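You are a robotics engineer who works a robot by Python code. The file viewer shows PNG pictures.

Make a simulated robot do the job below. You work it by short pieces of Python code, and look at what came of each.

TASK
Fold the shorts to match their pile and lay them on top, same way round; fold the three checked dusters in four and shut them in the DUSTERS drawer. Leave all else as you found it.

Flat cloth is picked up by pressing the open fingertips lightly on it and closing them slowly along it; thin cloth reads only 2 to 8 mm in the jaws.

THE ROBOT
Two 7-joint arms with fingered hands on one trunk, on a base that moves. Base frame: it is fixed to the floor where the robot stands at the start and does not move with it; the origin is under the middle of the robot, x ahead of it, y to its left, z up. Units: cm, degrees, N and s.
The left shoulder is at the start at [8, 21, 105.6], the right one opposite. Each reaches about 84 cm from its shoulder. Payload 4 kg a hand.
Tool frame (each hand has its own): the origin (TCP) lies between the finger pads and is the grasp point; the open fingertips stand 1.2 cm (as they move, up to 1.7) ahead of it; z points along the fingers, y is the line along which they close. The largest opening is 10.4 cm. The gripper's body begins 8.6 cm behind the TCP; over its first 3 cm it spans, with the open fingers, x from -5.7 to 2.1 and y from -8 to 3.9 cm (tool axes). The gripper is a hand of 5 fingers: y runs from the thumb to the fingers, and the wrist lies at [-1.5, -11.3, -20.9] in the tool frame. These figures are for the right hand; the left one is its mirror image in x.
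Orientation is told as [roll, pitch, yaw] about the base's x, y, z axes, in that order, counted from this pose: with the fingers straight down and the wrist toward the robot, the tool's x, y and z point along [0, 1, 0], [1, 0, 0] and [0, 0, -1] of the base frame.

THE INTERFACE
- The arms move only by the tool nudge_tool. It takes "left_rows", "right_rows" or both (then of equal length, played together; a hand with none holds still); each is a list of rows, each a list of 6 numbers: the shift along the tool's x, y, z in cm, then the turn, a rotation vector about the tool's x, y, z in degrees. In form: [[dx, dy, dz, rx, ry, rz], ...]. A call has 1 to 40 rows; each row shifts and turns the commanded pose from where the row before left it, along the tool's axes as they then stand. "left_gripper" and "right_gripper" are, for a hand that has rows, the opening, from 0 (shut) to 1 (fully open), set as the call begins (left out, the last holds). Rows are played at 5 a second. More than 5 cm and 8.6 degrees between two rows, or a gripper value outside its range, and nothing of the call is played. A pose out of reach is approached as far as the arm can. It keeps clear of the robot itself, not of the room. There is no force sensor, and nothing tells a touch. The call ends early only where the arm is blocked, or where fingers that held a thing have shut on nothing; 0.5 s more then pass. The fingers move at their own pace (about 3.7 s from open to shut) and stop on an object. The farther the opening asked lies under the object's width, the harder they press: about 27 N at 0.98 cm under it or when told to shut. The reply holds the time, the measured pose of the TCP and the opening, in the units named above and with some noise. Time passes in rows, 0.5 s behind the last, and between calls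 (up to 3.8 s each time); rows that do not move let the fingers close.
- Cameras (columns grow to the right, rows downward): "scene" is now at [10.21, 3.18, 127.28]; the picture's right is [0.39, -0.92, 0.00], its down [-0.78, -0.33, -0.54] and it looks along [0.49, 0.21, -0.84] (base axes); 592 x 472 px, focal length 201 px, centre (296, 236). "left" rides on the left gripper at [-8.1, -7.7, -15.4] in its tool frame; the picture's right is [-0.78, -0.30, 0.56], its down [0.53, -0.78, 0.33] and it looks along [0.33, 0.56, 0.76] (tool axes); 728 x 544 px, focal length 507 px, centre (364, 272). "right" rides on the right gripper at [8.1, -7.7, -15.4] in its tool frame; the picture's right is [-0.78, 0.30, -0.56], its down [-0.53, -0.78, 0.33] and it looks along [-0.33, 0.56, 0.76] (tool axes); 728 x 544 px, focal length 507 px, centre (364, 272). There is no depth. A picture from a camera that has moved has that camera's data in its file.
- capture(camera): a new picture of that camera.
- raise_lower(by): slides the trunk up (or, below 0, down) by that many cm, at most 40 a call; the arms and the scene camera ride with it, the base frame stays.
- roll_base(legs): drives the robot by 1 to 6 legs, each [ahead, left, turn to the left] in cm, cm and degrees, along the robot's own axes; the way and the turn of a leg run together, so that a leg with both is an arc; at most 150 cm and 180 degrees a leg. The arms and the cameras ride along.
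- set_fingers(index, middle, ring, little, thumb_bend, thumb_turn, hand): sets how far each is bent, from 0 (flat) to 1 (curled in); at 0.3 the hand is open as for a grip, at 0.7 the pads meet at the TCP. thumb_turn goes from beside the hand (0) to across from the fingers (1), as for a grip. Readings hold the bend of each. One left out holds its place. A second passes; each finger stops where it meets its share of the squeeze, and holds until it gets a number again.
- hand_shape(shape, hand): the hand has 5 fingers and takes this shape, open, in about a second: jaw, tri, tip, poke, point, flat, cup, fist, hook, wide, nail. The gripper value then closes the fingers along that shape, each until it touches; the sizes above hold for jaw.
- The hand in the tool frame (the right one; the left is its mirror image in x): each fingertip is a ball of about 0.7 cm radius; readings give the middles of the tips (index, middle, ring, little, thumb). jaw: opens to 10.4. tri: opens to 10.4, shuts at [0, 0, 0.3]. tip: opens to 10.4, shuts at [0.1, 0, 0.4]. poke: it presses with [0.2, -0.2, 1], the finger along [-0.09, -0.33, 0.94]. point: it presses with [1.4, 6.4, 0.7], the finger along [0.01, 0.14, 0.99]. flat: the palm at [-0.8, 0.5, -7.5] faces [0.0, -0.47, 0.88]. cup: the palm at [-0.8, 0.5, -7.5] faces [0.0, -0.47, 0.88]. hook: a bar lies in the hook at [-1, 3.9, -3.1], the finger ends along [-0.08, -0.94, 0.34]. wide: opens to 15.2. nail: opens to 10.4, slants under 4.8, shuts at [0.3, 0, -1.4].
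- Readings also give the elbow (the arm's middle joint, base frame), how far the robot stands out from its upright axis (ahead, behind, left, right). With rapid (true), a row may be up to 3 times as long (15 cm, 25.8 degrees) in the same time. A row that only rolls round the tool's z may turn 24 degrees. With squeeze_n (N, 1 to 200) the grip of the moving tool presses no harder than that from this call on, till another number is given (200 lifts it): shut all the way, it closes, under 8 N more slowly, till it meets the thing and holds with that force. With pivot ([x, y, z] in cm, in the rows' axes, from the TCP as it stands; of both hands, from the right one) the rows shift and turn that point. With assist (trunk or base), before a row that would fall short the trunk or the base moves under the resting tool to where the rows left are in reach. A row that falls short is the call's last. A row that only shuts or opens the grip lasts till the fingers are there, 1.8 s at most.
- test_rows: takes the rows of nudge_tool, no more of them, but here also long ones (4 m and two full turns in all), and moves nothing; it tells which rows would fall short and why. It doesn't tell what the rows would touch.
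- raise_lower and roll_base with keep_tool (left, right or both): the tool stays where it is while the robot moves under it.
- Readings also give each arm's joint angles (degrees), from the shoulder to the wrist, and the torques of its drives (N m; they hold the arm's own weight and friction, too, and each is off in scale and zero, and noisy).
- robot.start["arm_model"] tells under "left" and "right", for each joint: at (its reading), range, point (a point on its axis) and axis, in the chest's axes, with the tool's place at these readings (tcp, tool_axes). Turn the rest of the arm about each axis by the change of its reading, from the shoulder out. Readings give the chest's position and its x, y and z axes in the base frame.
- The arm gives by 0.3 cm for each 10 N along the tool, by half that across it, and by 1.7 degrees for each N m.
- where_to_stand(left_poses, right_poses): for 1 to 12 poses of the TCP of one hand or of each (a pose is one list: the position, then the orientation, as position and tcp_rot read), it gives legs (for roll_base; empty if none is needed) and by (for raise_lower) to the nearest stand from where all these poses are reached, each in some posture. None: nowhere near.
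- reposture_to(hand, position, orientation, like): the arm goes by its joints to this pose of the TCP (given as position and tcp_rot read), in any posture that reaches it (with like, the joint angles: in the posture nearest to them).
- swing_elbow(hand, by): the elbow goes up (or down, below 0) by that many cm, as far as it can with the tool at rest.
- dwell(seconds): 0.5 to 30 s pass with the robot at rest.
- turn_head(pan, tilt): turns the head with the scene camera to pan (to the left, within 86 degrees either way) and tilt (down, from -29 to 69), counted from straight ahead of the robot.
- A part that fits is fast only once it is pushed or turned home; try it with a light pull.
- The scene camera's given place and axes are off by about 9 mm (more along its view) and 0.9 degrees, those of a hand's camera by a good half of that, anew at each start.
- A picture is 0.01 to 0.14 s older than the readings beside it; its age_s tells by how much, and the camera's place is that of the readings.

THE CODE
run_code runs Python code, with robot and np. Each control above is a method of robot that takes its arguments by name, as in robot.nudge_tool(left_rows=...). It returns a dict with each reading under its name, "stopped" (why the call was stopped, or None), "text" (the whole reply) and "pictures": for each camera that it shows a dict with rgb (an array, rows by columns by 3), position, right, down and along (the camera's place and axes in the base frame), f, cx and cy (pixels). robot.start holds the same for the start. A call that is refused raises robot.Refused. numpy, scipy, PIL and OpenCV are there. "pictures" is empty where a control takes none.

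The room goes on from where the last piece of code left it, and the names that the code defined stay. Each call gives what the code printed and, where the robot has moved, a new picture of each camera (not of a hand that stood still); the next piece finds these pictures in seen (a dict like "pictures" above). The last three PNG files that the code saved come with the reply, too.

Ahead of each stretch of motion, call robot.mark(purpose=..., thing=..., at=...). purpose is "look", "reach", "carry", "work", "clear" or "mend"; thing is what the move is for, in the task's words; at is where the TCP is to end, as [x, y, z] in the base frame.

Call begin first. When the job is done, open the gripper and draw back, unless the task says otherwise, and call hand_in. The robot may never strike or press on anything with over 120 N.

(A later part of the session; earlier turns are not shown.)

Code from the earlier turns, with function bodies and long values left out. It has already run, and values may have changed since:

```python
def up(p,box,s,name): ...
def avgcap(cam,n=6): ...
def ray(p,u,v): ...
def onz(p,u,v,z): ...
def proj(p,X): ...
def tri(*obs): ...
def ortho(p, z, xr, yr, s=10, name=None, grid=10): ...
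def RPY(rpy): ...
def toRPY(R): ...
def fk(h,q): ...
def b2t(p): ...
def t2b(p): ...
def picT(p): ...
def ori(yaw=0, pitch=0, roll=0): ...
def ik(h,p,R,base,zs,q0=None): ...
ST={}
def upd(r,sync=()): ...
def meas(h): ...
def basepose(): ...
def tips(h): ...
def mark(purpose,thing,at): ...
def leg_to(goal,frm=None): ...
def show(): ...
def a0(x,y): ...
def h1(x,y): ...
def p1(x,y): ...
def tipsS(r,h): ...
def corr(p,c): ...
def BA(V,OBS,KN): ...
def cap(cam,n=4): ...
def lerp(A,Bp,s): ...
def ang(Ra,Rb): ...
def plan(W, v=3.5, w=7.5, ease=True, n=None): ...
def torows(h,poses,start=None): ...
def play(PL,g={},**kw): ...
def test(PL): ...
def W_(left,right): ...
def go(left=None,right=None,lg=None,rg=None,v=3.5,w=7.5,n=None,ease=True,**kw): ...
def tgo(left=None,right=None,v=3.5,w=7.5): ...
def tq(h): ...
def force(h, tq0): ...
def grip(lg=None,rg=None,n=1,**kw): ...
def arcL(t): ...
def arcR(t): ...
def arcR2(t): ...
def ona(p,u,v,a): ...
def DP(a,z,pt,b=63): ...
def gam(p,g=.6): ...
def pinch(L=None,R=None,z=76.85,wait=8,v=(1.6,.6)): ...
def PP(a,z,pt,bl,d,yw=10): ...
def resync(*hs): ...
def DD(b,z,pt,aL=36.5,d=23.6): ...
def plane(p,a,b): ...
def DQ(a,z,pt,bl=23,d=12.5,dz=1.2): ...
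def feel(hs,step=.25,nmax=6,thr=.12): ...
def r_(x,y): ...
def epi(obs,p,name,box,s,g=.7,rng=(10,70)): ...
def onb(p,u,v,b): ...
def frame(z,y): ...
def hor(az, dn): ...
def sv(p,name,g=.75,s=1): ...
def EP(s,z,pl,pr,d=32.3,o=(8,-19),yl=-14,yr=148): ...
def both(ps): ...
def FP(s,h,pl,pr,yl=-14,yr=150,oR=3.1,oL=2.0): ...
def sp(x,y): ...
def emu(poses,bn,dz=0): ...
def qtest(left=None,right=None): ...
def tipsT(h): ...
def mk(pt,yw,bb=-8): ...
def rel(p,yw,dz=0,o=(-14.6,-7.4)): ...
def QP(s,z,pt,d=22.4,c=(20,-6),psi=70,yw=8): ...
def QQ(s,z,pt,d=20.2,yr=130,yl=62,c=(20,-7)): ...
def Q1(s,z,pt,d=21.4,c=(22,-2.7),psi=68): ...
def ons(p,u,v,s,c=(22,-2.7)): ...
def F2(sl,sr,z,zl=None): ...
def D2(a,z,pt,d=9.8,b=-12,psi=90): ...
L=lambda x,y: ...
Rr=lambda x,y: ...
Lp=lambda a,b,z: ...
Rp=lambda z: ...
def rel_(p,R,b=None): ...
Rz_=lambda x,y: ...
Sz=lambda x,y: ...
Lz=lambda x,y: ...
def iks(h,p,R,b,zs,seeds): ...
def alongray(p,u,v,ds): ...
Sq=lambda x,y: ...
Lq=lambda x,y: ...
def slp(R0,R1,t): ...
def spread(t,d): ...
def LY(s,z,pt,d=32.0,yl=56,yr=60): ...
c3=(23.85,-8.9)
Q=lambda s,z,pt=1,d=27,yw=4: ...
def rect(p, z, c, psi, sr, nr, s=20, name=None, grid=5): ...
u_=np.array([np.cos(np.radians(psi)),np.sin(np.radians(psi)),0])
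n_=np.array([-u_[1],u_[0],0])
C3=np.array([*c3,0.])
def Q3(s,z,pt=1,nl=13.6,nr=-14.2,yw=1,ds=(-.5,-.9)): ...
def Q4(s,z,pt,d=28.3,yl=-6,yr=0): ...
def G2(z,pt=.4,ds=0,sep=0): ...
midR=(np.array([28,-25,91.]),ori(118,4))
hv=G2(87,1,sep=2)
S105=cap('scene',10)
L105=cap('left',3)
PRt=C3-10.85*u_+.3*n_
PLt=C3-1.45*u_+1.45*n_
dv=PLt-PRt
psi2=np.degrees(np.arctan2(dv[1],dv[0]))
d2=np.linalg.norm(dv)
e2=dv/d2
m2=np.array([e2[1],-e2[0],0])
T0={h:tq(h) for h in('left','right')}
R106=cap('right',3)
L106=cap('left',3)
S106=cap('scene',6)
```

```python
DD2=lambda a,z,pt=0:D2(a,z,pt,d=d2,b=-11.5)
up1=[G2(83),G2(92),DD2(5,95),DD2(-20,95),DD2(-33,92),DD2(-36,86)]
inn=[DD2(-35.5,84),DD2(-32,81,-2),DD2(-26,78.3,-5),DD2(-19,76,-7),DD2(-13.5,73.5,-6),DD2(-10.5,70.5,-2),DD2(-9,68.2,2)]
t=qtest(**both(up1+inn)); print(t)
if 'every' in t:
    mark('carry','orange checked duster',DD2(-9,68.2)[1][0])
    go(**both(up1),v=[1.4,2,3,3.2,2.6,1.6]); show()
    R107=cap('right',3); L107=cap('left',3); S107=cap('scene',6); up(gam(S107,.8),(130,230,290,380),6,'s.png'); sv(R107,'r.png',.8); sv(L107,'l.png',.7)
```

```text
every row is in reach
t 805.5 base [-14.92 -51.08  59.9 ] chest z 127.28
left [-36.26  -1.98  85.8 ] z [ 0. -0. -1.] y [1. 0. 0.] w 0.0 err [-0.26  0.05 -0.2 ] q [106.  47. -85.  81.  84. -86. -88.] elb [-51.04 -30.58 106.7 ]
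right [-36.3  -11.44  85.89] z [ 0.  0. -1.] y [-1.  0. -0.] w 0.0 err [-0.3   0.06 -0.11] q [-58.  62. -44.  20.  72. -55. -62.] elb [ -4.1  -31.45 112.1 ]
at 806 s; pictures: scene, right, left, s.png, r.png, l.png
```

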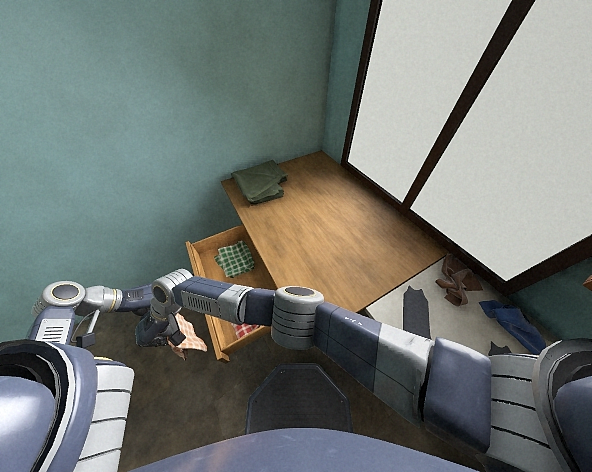

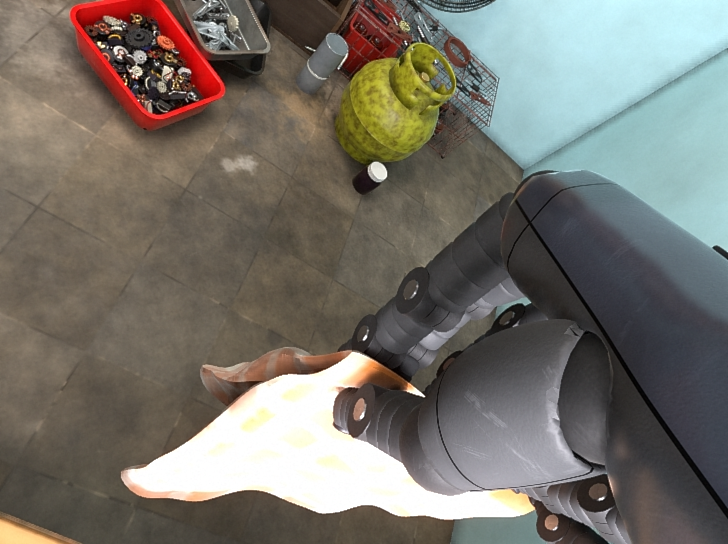

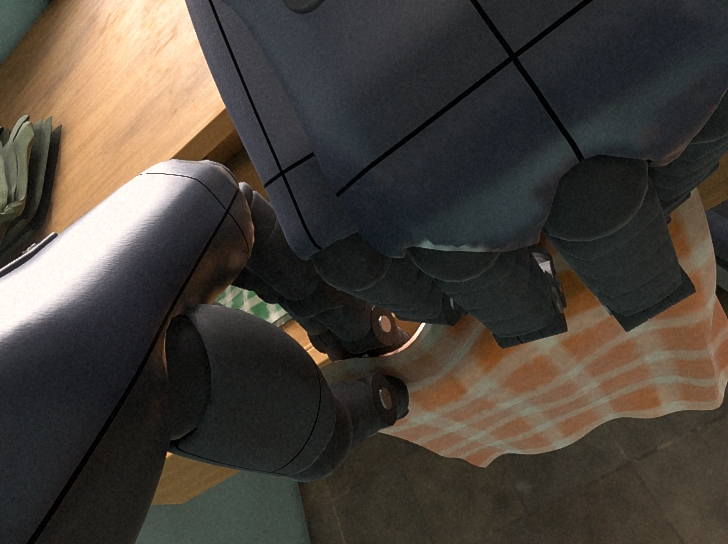

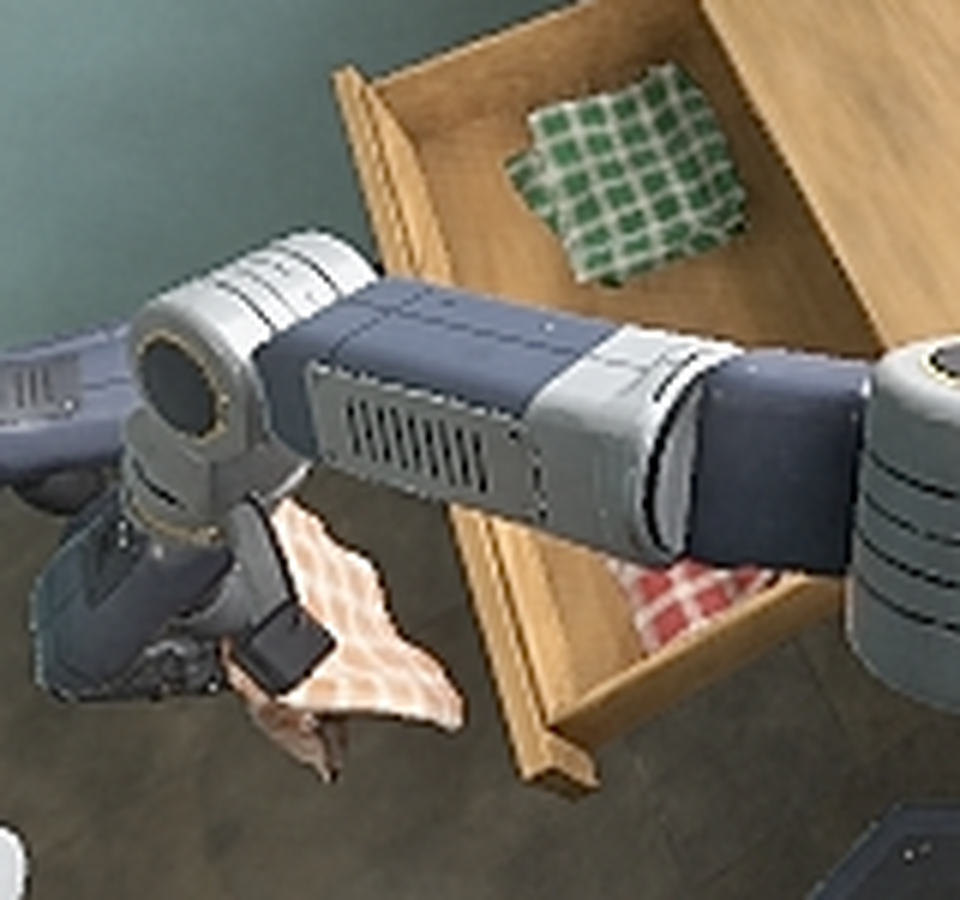

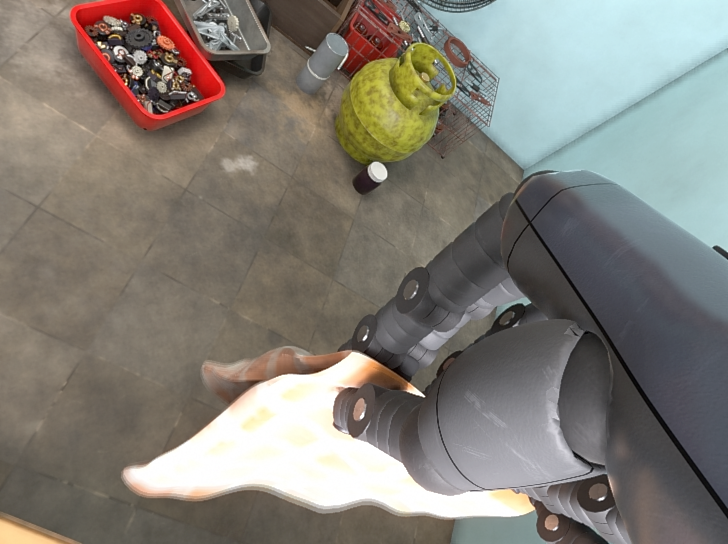

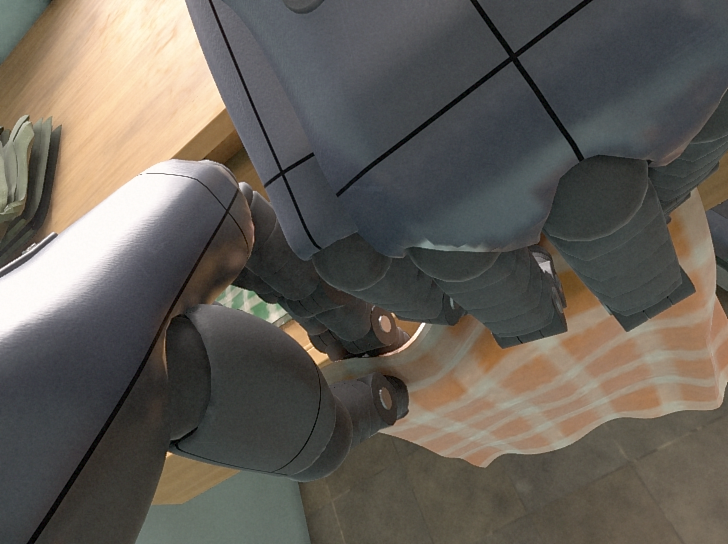

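```python
print(tri((S107,130+460/6,230+722/6),(R107,124,478)))
inn=[DD2(-35.8,83.5),DD2(-32,80.5,-2),DD2(-26,78.3,-5),DD2(-19,76,-7),DD2(-13.5,73.5,-6),DD2(-10.5,70.5,-2),DD2(-8.8,68.4,2)]
t=qtest(**both(inn)); print(t)
if 'every' in t:
    go(**both(inn),v=1.6); show()
    R108=cap('right',3); L108=cap('left',3); S108=cap('scene',6); up(gam(S108,.7),(190,250,310,370),8,'s.png'); sv(R108,'r.png',.8); sv(L108,'l.png',.7)
```

```text
(array([-31.81, -14.42,  69.59]), [0.02, 0.02])
every row is in reach
t 811.7 base [-14.92 -51.08  59.9 ] chest z 127.31
left [-8.81 -1.97 68.28] z [ 0.04 -0.01 -1.  ] y [1.   0.01 0.04] w 0.0 err [-0.01  0.06 -0.12] q [ 58.  28. -80.  55.  75. -48. -80.] elb [-37.77 -22.63 100.7 ]
right [ -9.   -11.31  68.26] z [ 0.03  0.   -1.  ] y [-1.   -0.   -0.03] w 0.0 err [-0.2   0.19 -0.14] q [ -30.   44.  -40.   17.   74.  -57. -102.] elb [  8.31 -35.36 104.5 ]
at 812 s; pictures: scene, right, left, s.png, r.png, l.png
```

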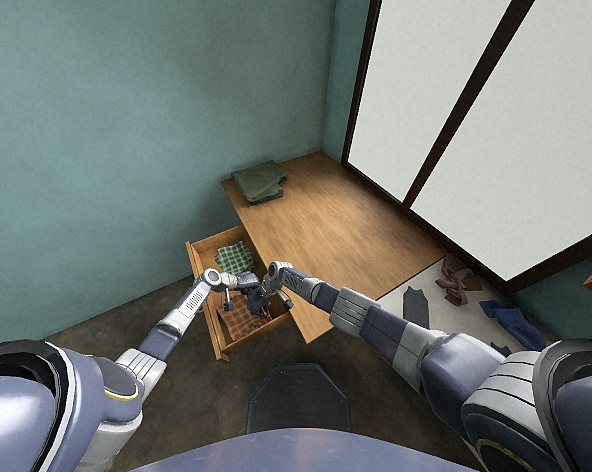

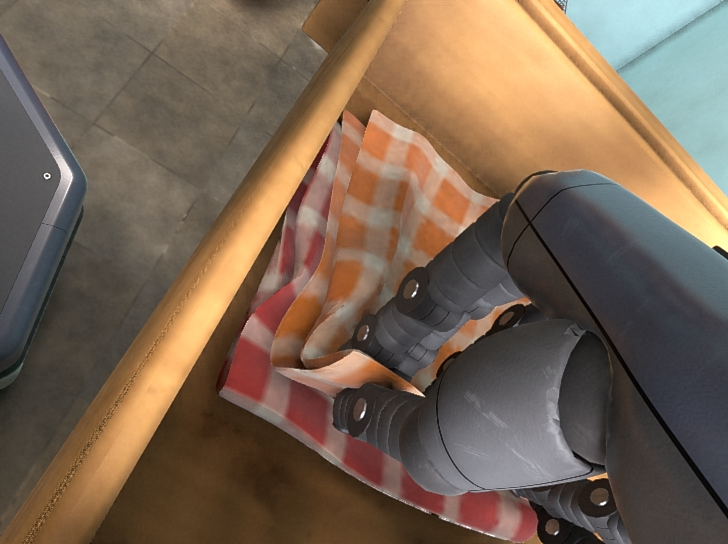

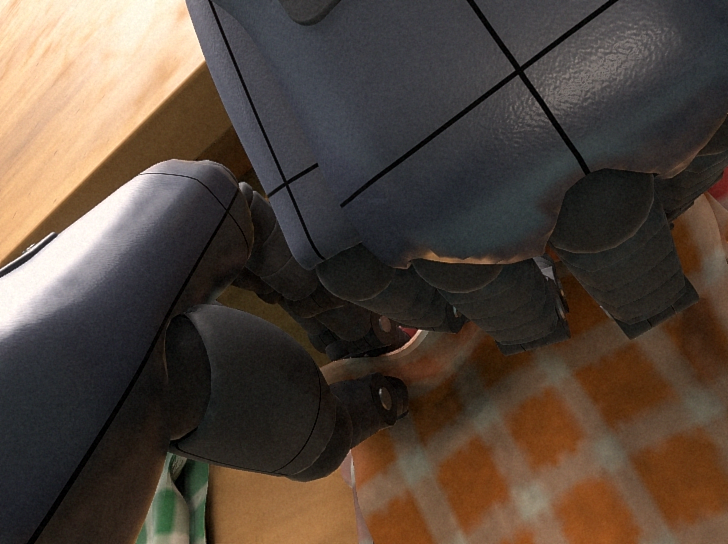

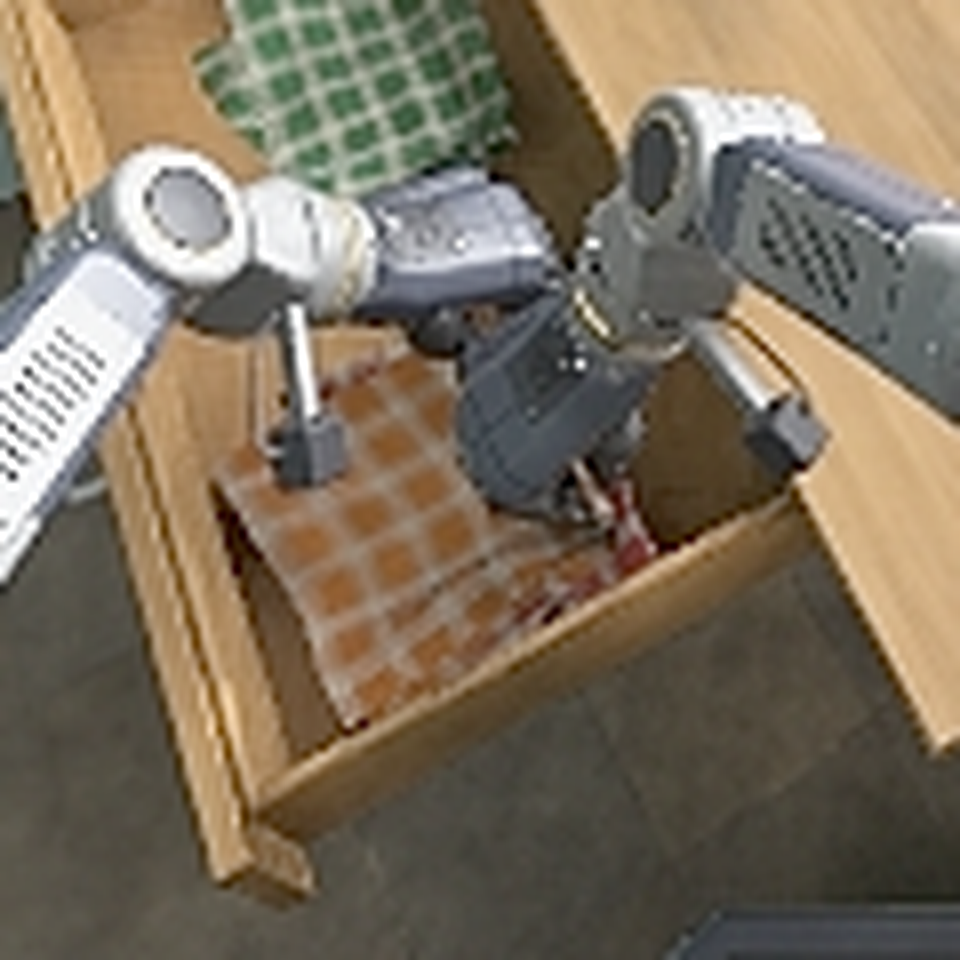

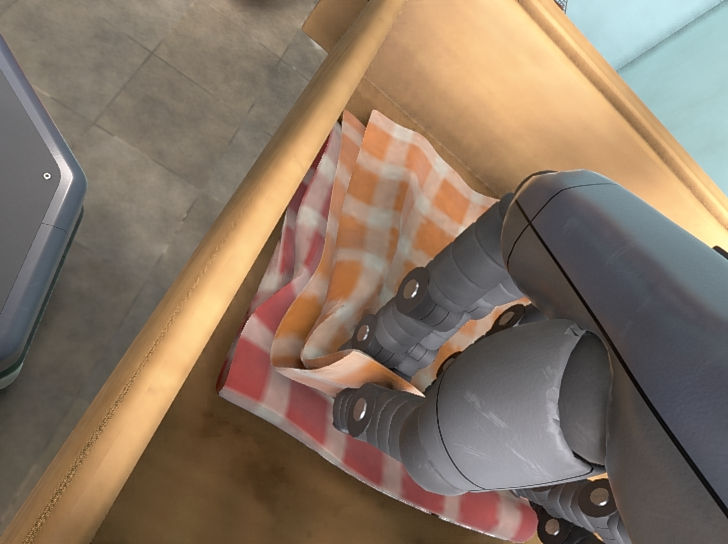

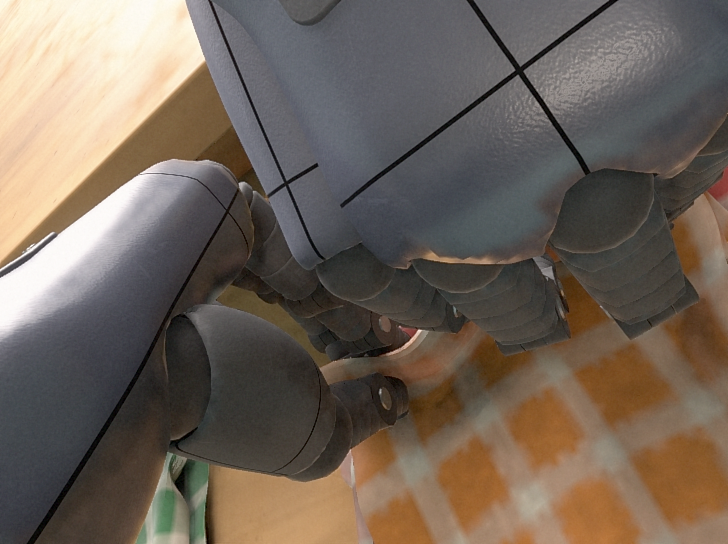

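```python
mark('clear','orange checked duster',(-11,-12,80))
go(**both([DD2(-8.8,69,2)]),lg=.36,rg=.36,n=6)
W=dict(left=[DD2(-9,73,2)[0],DD2(-10.5,80,2)[0],((-22,-1,86),ori(0,8)),((-34,-3,86),ori(0,15))],right=[DD2(-9,73,2)[1],DD2(-9.5,81,1)[1],((2,-17,90),ori(150,4)),((16,-22,95),ori(100,15))])
t=qtest(**W); print(t)
if 'every' in t:
    go(**W,v=[1.6,2.2,3.2,3.2]); show()
    S109=cap('scene',10); L109=cap('left',4); up(gam(S109,.8),(180,220,310,370),7,'s.png'); ortho(gam(S109,.8),66,(-30,5),(-22,36),18,'o.png',grid=5); sv(L109,'l.png',.7,1.5)
```

```text
every row is in reach
t 818.9 base [-14.92 -51.08  59.9 ] chest z 127.29
left [-34.06  -2.97  85.89] z [ 0.27 -0.   -0.96] y [ 0.96 -0.    0.27] w 3.94 err [-0.06  0.03 -0.11] q [107.  38. -75.  74.  89. -94. -98.] elb [-47.57 -31.48 103.5 ]
right [ 15.84 -22.09  94.9 ] z [-0.05  0.25 -0.97] y [-0.17  0.95  0.26] w 3.86 err [-0.16 -0.09 -0.1 ] q [ 41.  -6. -30. 121.  36. -80. -47.] elb [  2.54 -57.56  97.7 ]
at 819 s; pictures: scene, right, left, s.png, o.png, l.png
```

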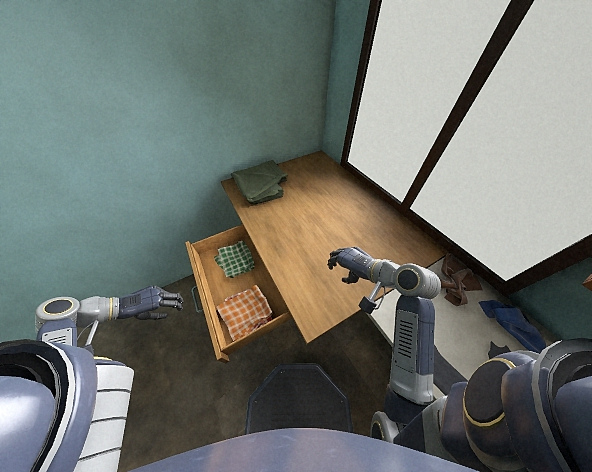

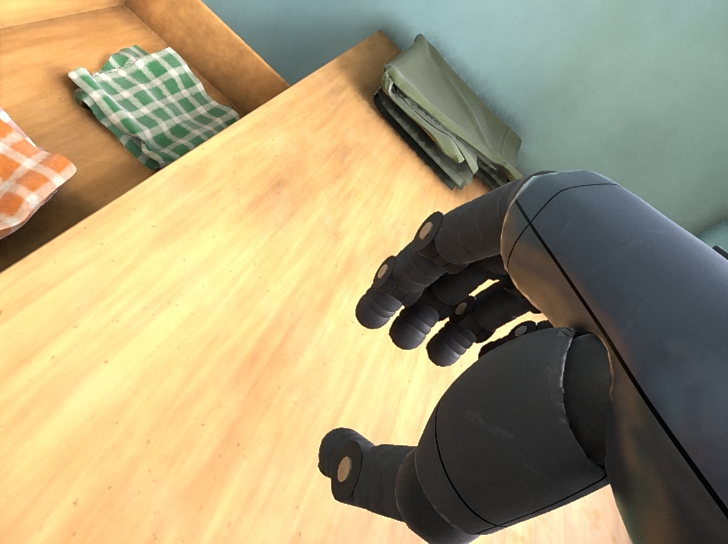

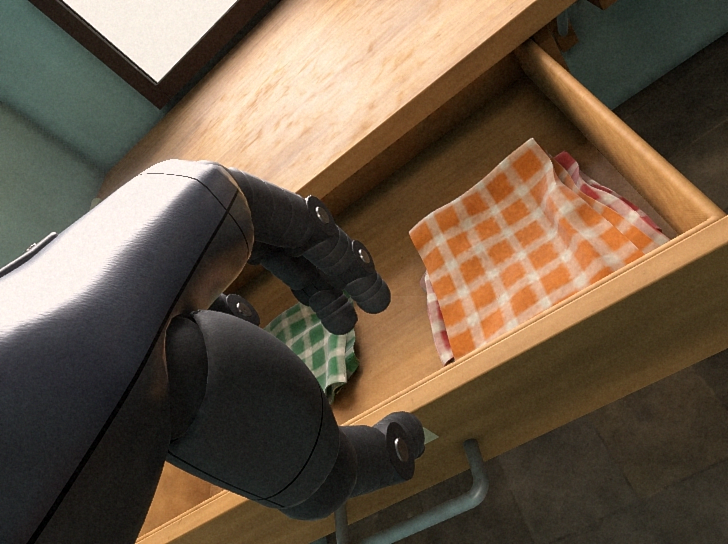

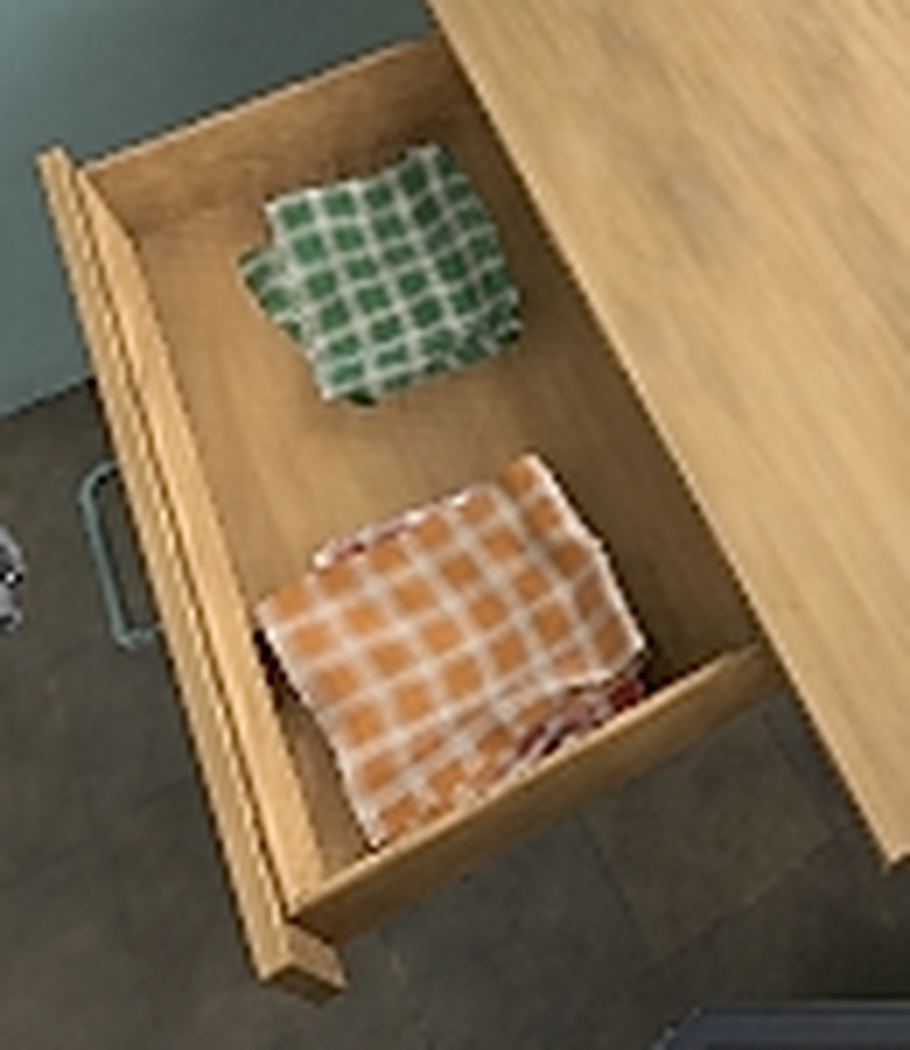

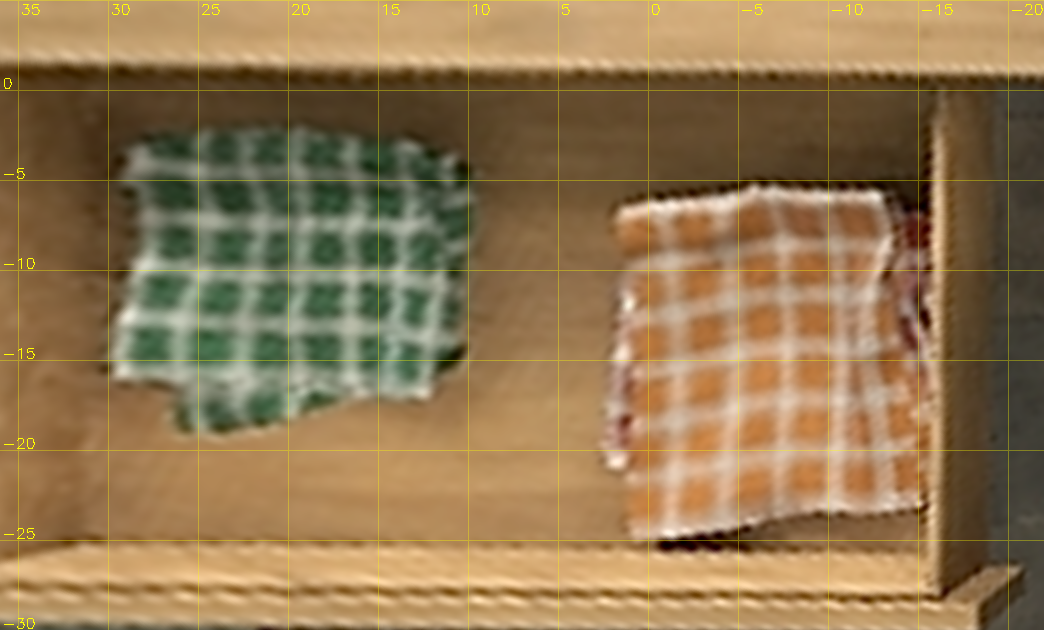

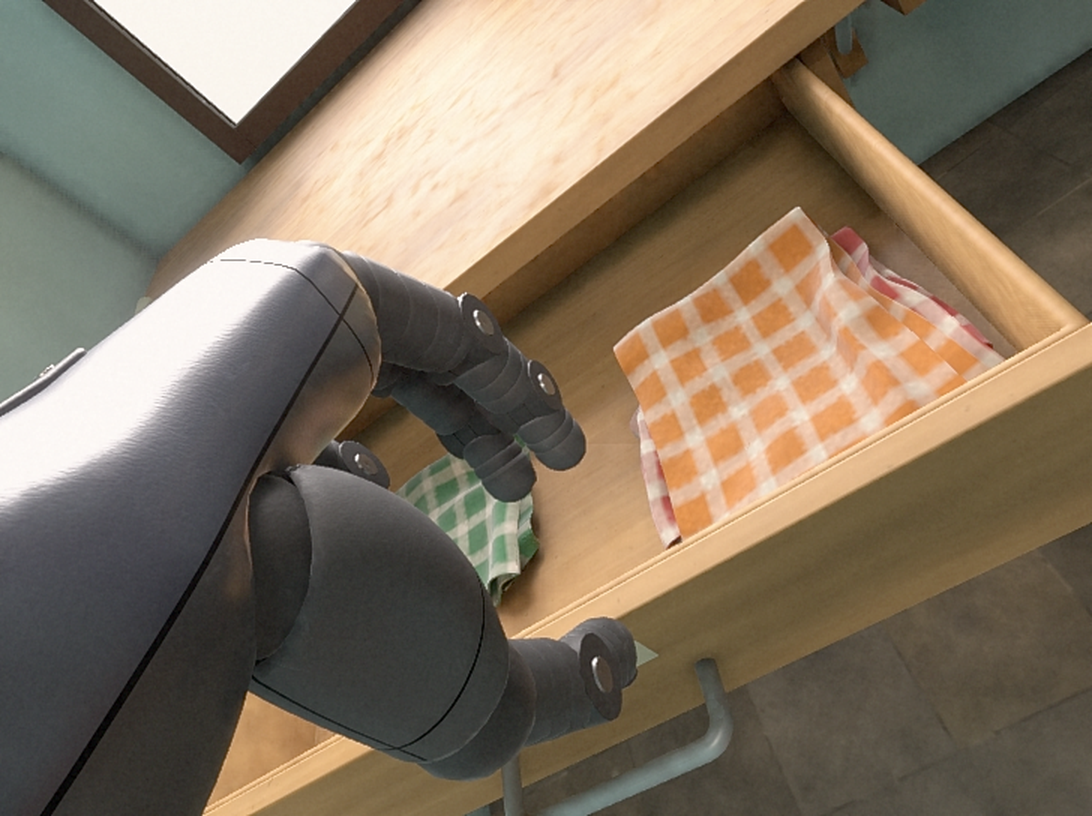

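```python
Sg=lambda x,y:(S109,180+x/7,220+y/7)
print(tri((L109,531.5,138.5),Sg(645,640)),tri((L109,410,232),Sg(535,455)))
# front panel: top outer edge in the left picture
for u,v in[(728,222),(440,392)]: print(onz(L109,u,v,73.7))
print(tri((L109,470,440),Sg(152,632)))
bp=basepose()
for dz in(10,15,20):
  for yw in(10,25):
    Rk=ori(yw,52)
    ps_=[((-36,-4,78),ori(yw,35)),((-32,-4,68.5),Rk),((-15,-4,68.5),Rk),((-1,-4,68.5),Rk)]
    print(dz,yw,[iks('left',p,R,bp,127.3-dz,[ST['left_joint angles']]) for p,R in(ps_[1],ps_[3])])
```

```text
(array([ -5.67, -13.58,  68.29]), [0.15, 0.15]) (array([-6.61,  0.41, 68.12]), [0.02, 0.02])
[-27.87 -17.8   73.7 ]
[-28.43  -0.1   73.7 ]
(array([-29.83,   0.66,  69.56]), [0.03, 0.03])
10 10 [[(np.float64(0.0), [85.0, 35.0, -57.0, 17.0, 113.0, -107.0, -137.0], 8, [-43.0, -26.0, 92.0])], [(np.float64(0.0), [69.0, 12.0, -68.0, 50.0, 122.0, -64.0, -128.0], 38, [-34.0, -31.0, 88.0])]]
10 25 [[(np.float64(0.0), [104.0, 21.0, -49.0, 37.0, 101.0, -100.0, -128.0], 3, [-39.0, -33.0, 89.0])], [(np.float64(0.0), [100.0, -13.0, -62.0, 60.0, 90.0, -69.0, -128.0], 7, [-22.0, -38.0, 88.0])]]
15 10 [[(np.float64(0.0), [100.0, 31.0, -63.0, 40.0, 111.0, -106.0, -122.0], 7, [-43.0, -31.0, 86.0])], [(np.float64(0.0), [87.0, 7.0, -76.0, 65.0, 108.0, -65.0, -115.0], 20, [-33.0, -34.0, 83.0])]]
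15 25 [[(np.float64(0.0), [104.0, 14.0, -35.0, 54.0, 90.0, -106.0, -115.0], 3, [-35.0, -33.0, 83.0])], [(np.float64(0.0), [94.0, -19.0, -53.0, 74.0, 82.0, -71.0, -118.0], 13, [-20.0, -40.0, 84.0])]]
20 10 [[(np.float64(0.0), [104.0, 26.0, -53.0, 54.0, 104.0, -109.0, -109.0], 3, [-41.0, -32.0, 80.0])], [(np.float64(0.0), [101.0, -1.0, -80.0, 77.0, 92.0, -72.0, -104.0], 6, [-29.0, -36.0, 77.0])]]
20 25 [[(np.float64(0.0), [104.0, 11.0, -31.0, 67.0, 90.0, -109.0, -105.0], 3, [-33.0, -34.0, 78.0])], [(np.float64(0.0), [90.0, -22.0, -50.0, 86.0, 77.0, -72.0, -109.0], 17, [-19.0, -41.0, 80.0])]]
at 819 s; pictures: none, as the robot has not moved
```

```python
for dz in(10,13):
  for yw,p0,b0 in[(10,35,-4),(5,35,-2),(15,35,-2),(10,40,-2)]:
    ps_=[((-34.5,b0,74),ori(yw,25)),((-31.5,b0,69),ori(yw,p0)),((-15,b0,69),ori(yw,p0+4)),((-1,b0,68.7),ori(yw,48)),((-8,b0,70),ori(yw,40))]
    print(dz,yw,p0,b0,qtest(left=emu(ps_,bp,dz))[:140])
```

```text
10 10 35 -4 every row is in reach
10 5 35 -2 every row is in reach
10 15 35 -2 every row is in reach
10 10 40 -2 every row is in reach
13 10 35 -4 every row is in reach
13 5 35 -2 every row is in reach
13 15 35 -2 every row is in reach
13 10 40 -2 every row is in reach
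at 819 s; pictures: scene
```

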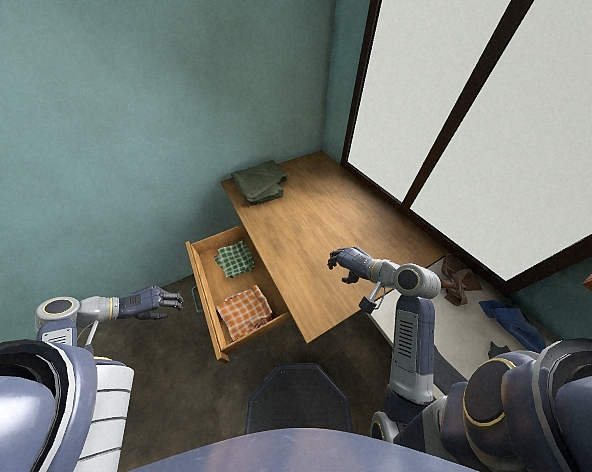

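```python
mark('reach','DUSTERS drawer',(-30,-4,69.5))
r=robot.raise_lower(by=-11); upd(r); print(r['stopped']); resync()
pre=[((-33.5,-4,71.5),ori(8,30)),((-30.6,-4,69.5),ori(10,38))]
push=[((-15,-4,69.3),ori(10,43)),((-3.2,-4,69),ori(10,48))]
t=qtest(left=pre+push); print(t)
if 'every' in t:
    go(left=pre,lg=.03,n=7); T0=tq('left'); print(tips('left'))
    mark('work','DUSTERS drawer',(-1.3,-4,69))
    go(left=[((-28.5,-4,69.5),ori(10,38.5))]+push,v=[.8,1.6,1.6]); show(); print(force('left',T0),tips('left'))
    S110=cap('scene',6); L110=cap('left',3); sv(S110,'s.png',.75,2); sv(L110,'l.png',.7)
```

```text
None
every row is in reach
[[-29.55  -4.73  69.61]
 [-30.    -3.03  69.67]
 [-34.93  -2.21  73.37]
 [-35.62  -1.26  73.8 ]
 [-31.18  -4.1   68.63]]
t 827.1 base [-14.92 -51.08  59.9 ] chest z 116.26
left [-3.56 -3.88 68.97] z [ 0.73  0.13 -0.67] y [0.66 0.12 0.74] w 0.43 err [-0.36  0.12 -0.03] q [  68.    5.  -49.   60.   98.  -70. -116.] elb [-31.23 -33.89  86.3 ]
right [ 15.83 -22.09  83.95] z [-0.04  0.25 -0.97] y [-0.16  0.95  0.26] w 3.86 err [-0.03 -0.02 -0.05] q [ 42.  -7. -32. 121.  35. -80. -46.] elb [  2.42 -57.47  86.7 ]
[-14.23  -1.56   0.32] [[-2.49 -4.46 69.31]
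 [-2.78 -2.81 69.48]
 [-8.51 -2.21 72.14]
 [-9.27 -1.27 72.52]
 [-4.03 -3.96 67.95]]
at 827 s; pictures: scene, right, left, s.png, l.png
```

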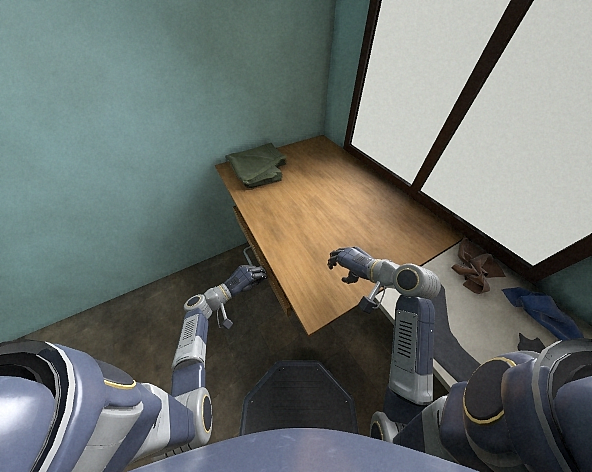

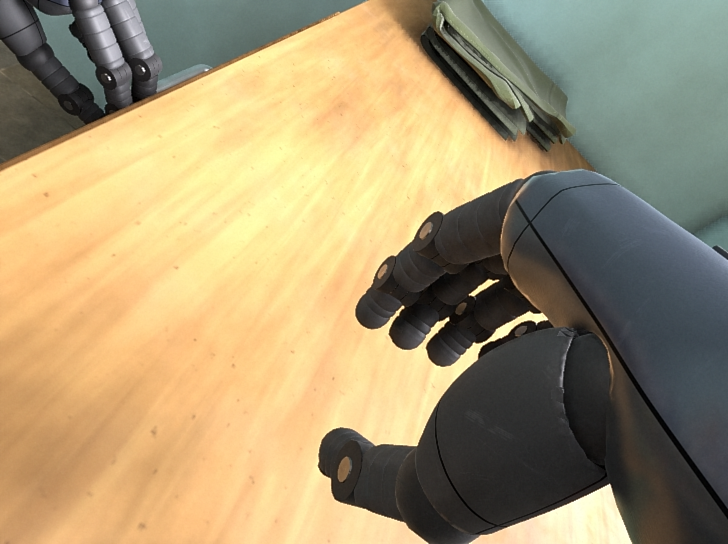

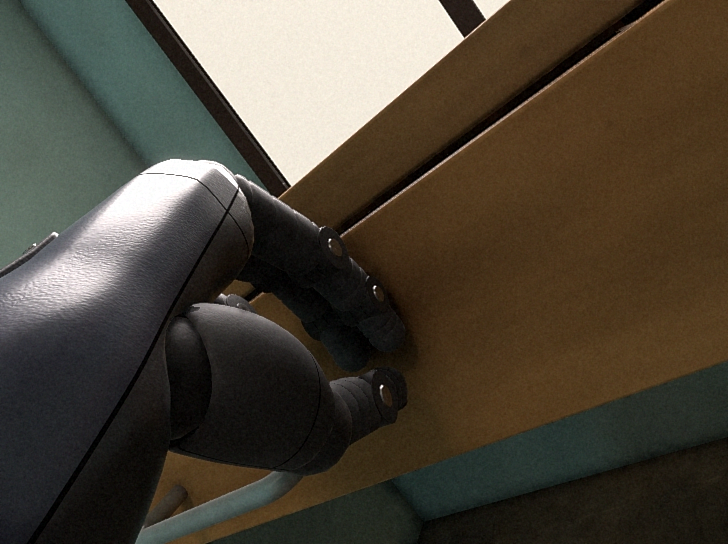

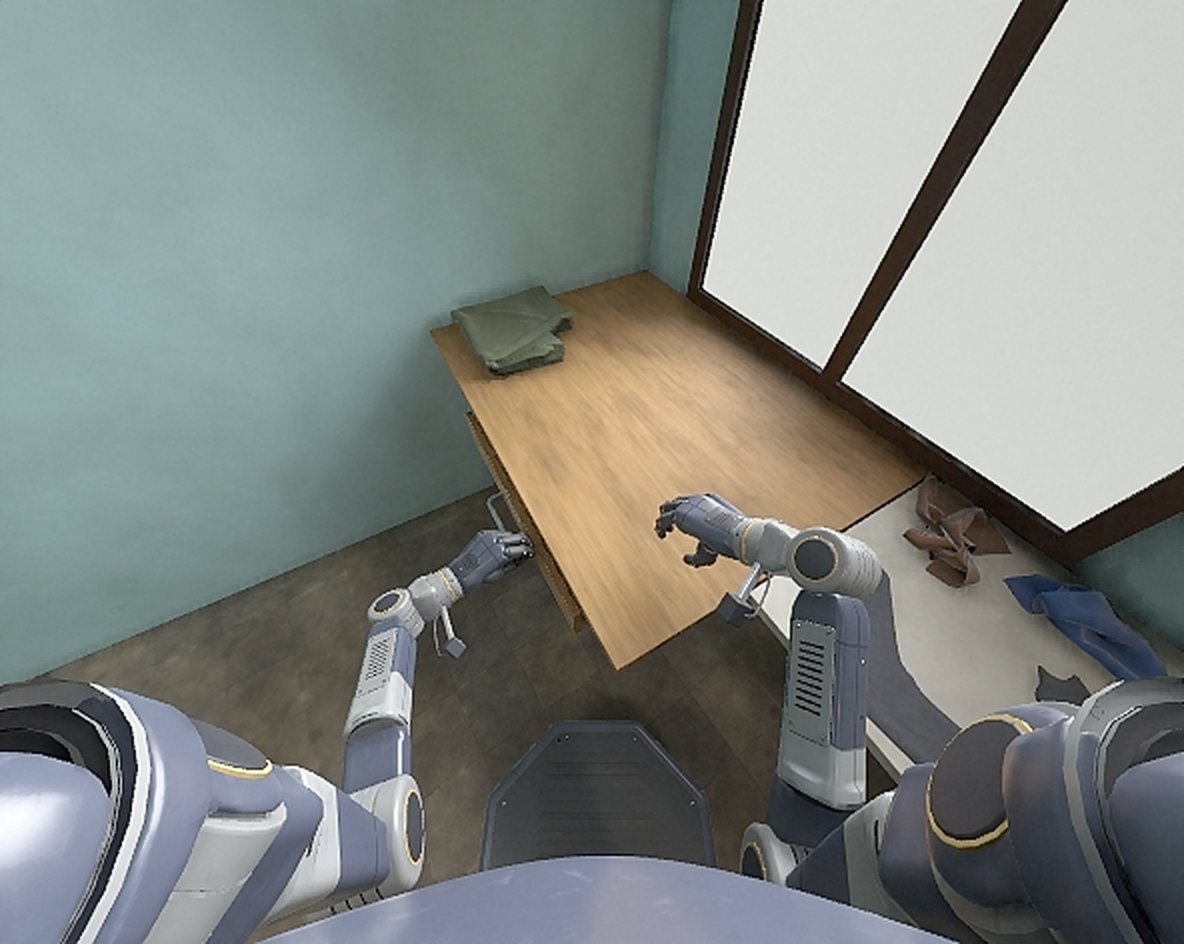

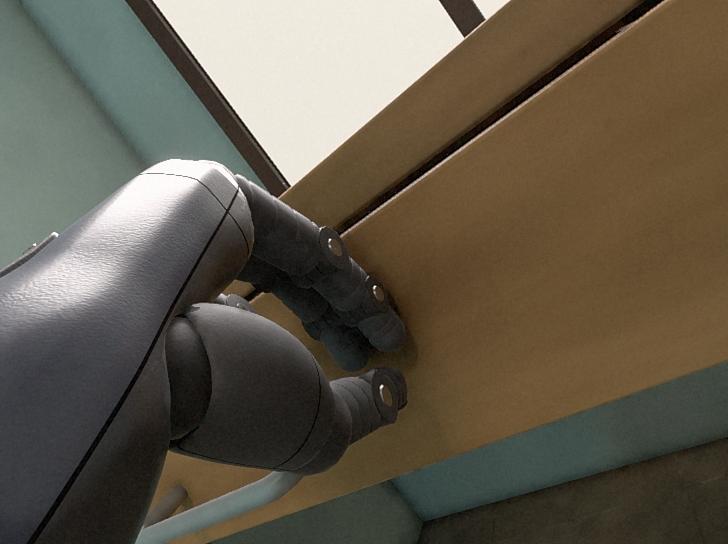

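```python
Rk=ori(10,48)
for a_ in [-1.6,-1.1,-.7,-.3,.1]:
    go(left=[((a_,-4,69),Rk)],v=.5)
    F=force('left',T0); print(a_,meas('left')[0],F,tips('left')[0])
    if F[0]<-23: break
L111=cap('left',3); S111=cap('scene',6); up(gam(S111,.7),(200,180,340,340),6,'s.png')
```

```text
-1.6 [-1.92 -3.82 69.  ] [-13.95  -1.35   2.32] [-0.95 -4.54 69.35]
-1.1 [-1.64 -3.75 69.09] [-16.55  -0.88   2.04] [-0.69 -4.49 69.31]
-0.7 [-1.51 -3.68 69.15] [-24.11  -3.     4.15] [-0.77 -4.36 69.37]
at 830 s; pictures: scene, left, s.png
```

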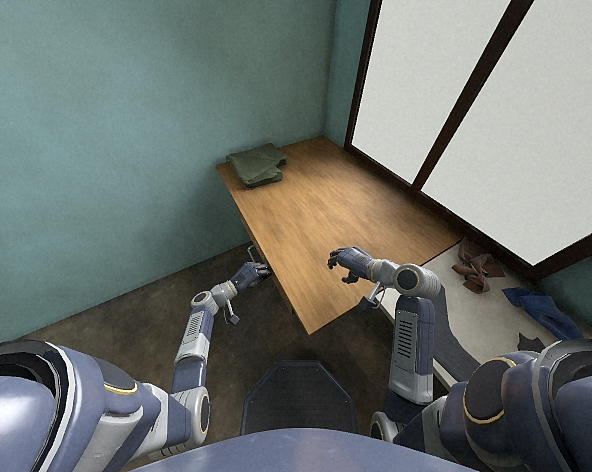

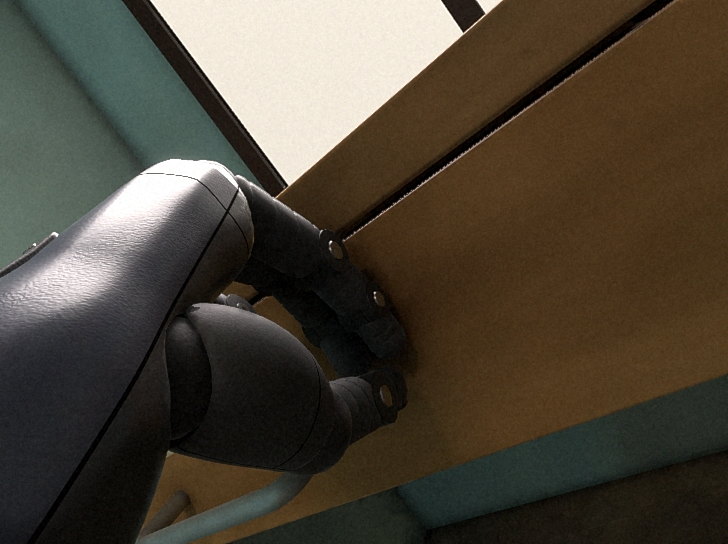

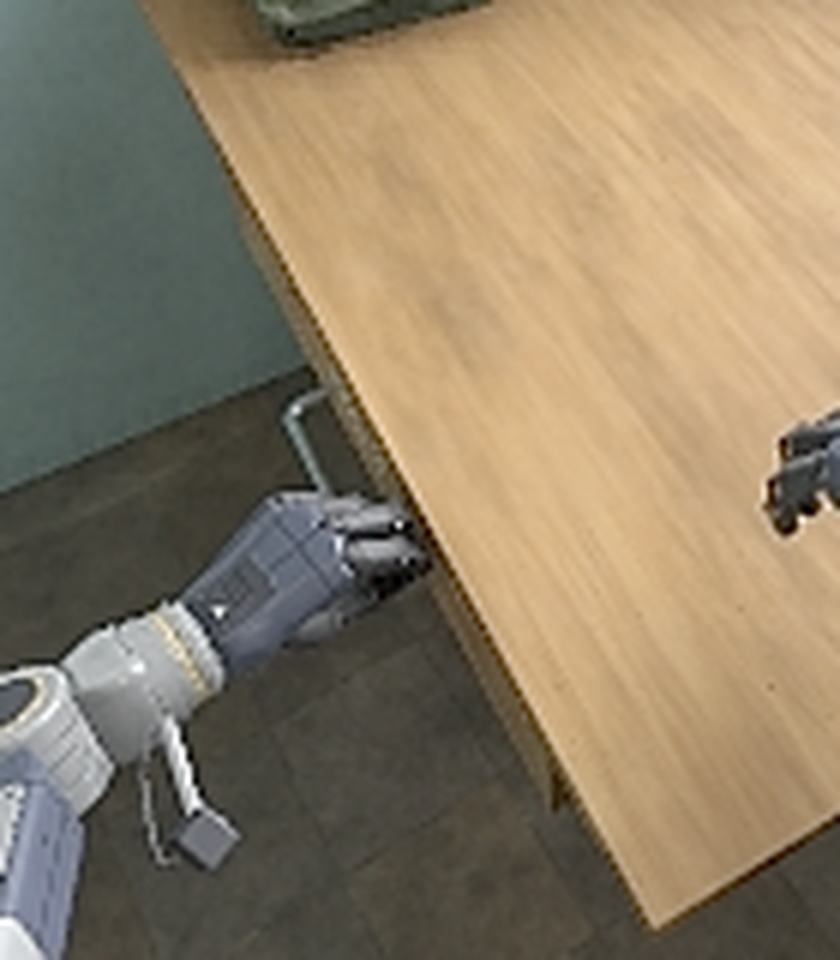

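```python
W=dict(left=[((-9,-5,70.5),ori(10,45)),((-19,-6,84),ori(15,30))],right=[((14,-23.5,87),ori(95,15)),((11,-25,93),ori(88,18))])
t=qtest(**W); print(t)
if 'every' in t:
    mark('clear','DUSTERS drawer',(-19,-6,84))
    go(**W,lg=1,rg=1,n=12); show()
    S112=cap('scene',10); L112=cap('left',4); R112=cap('right',4); sv(S112,'s.png',.75,2); sv(L112,'l.png',.7,1.4); sv(R112,'r.png',.8,1.4)
```

```text
every row is in reach
t 833.5 base [-14.92 -51.08  59.9 ] chest z 116.31
left [-18.95  -5.93  83.88] z [ 0.48  0.13 -0.87] y [0.84 0.23 0.5 ] w 9.72 err [ 0.05  0.07 -0.12] q [  87.   -1.  -35.  107.   69. -103.  -78.] elb [-28.18 -36.06  86.4 ]
right [ 11.05 -24.98  92.87] z [ 0.01  0.31 -0.95] y [0.02 0.95 0.31] w 9.45 err [ 0.05  0.02 -0.13] q [ 36. -12. -40. 143.  15. -83. -23.] elb [  0.17 -59.33  87.4 ]
at 839 s; pictures: scene, right, left, s.png, l.png, r.png
```

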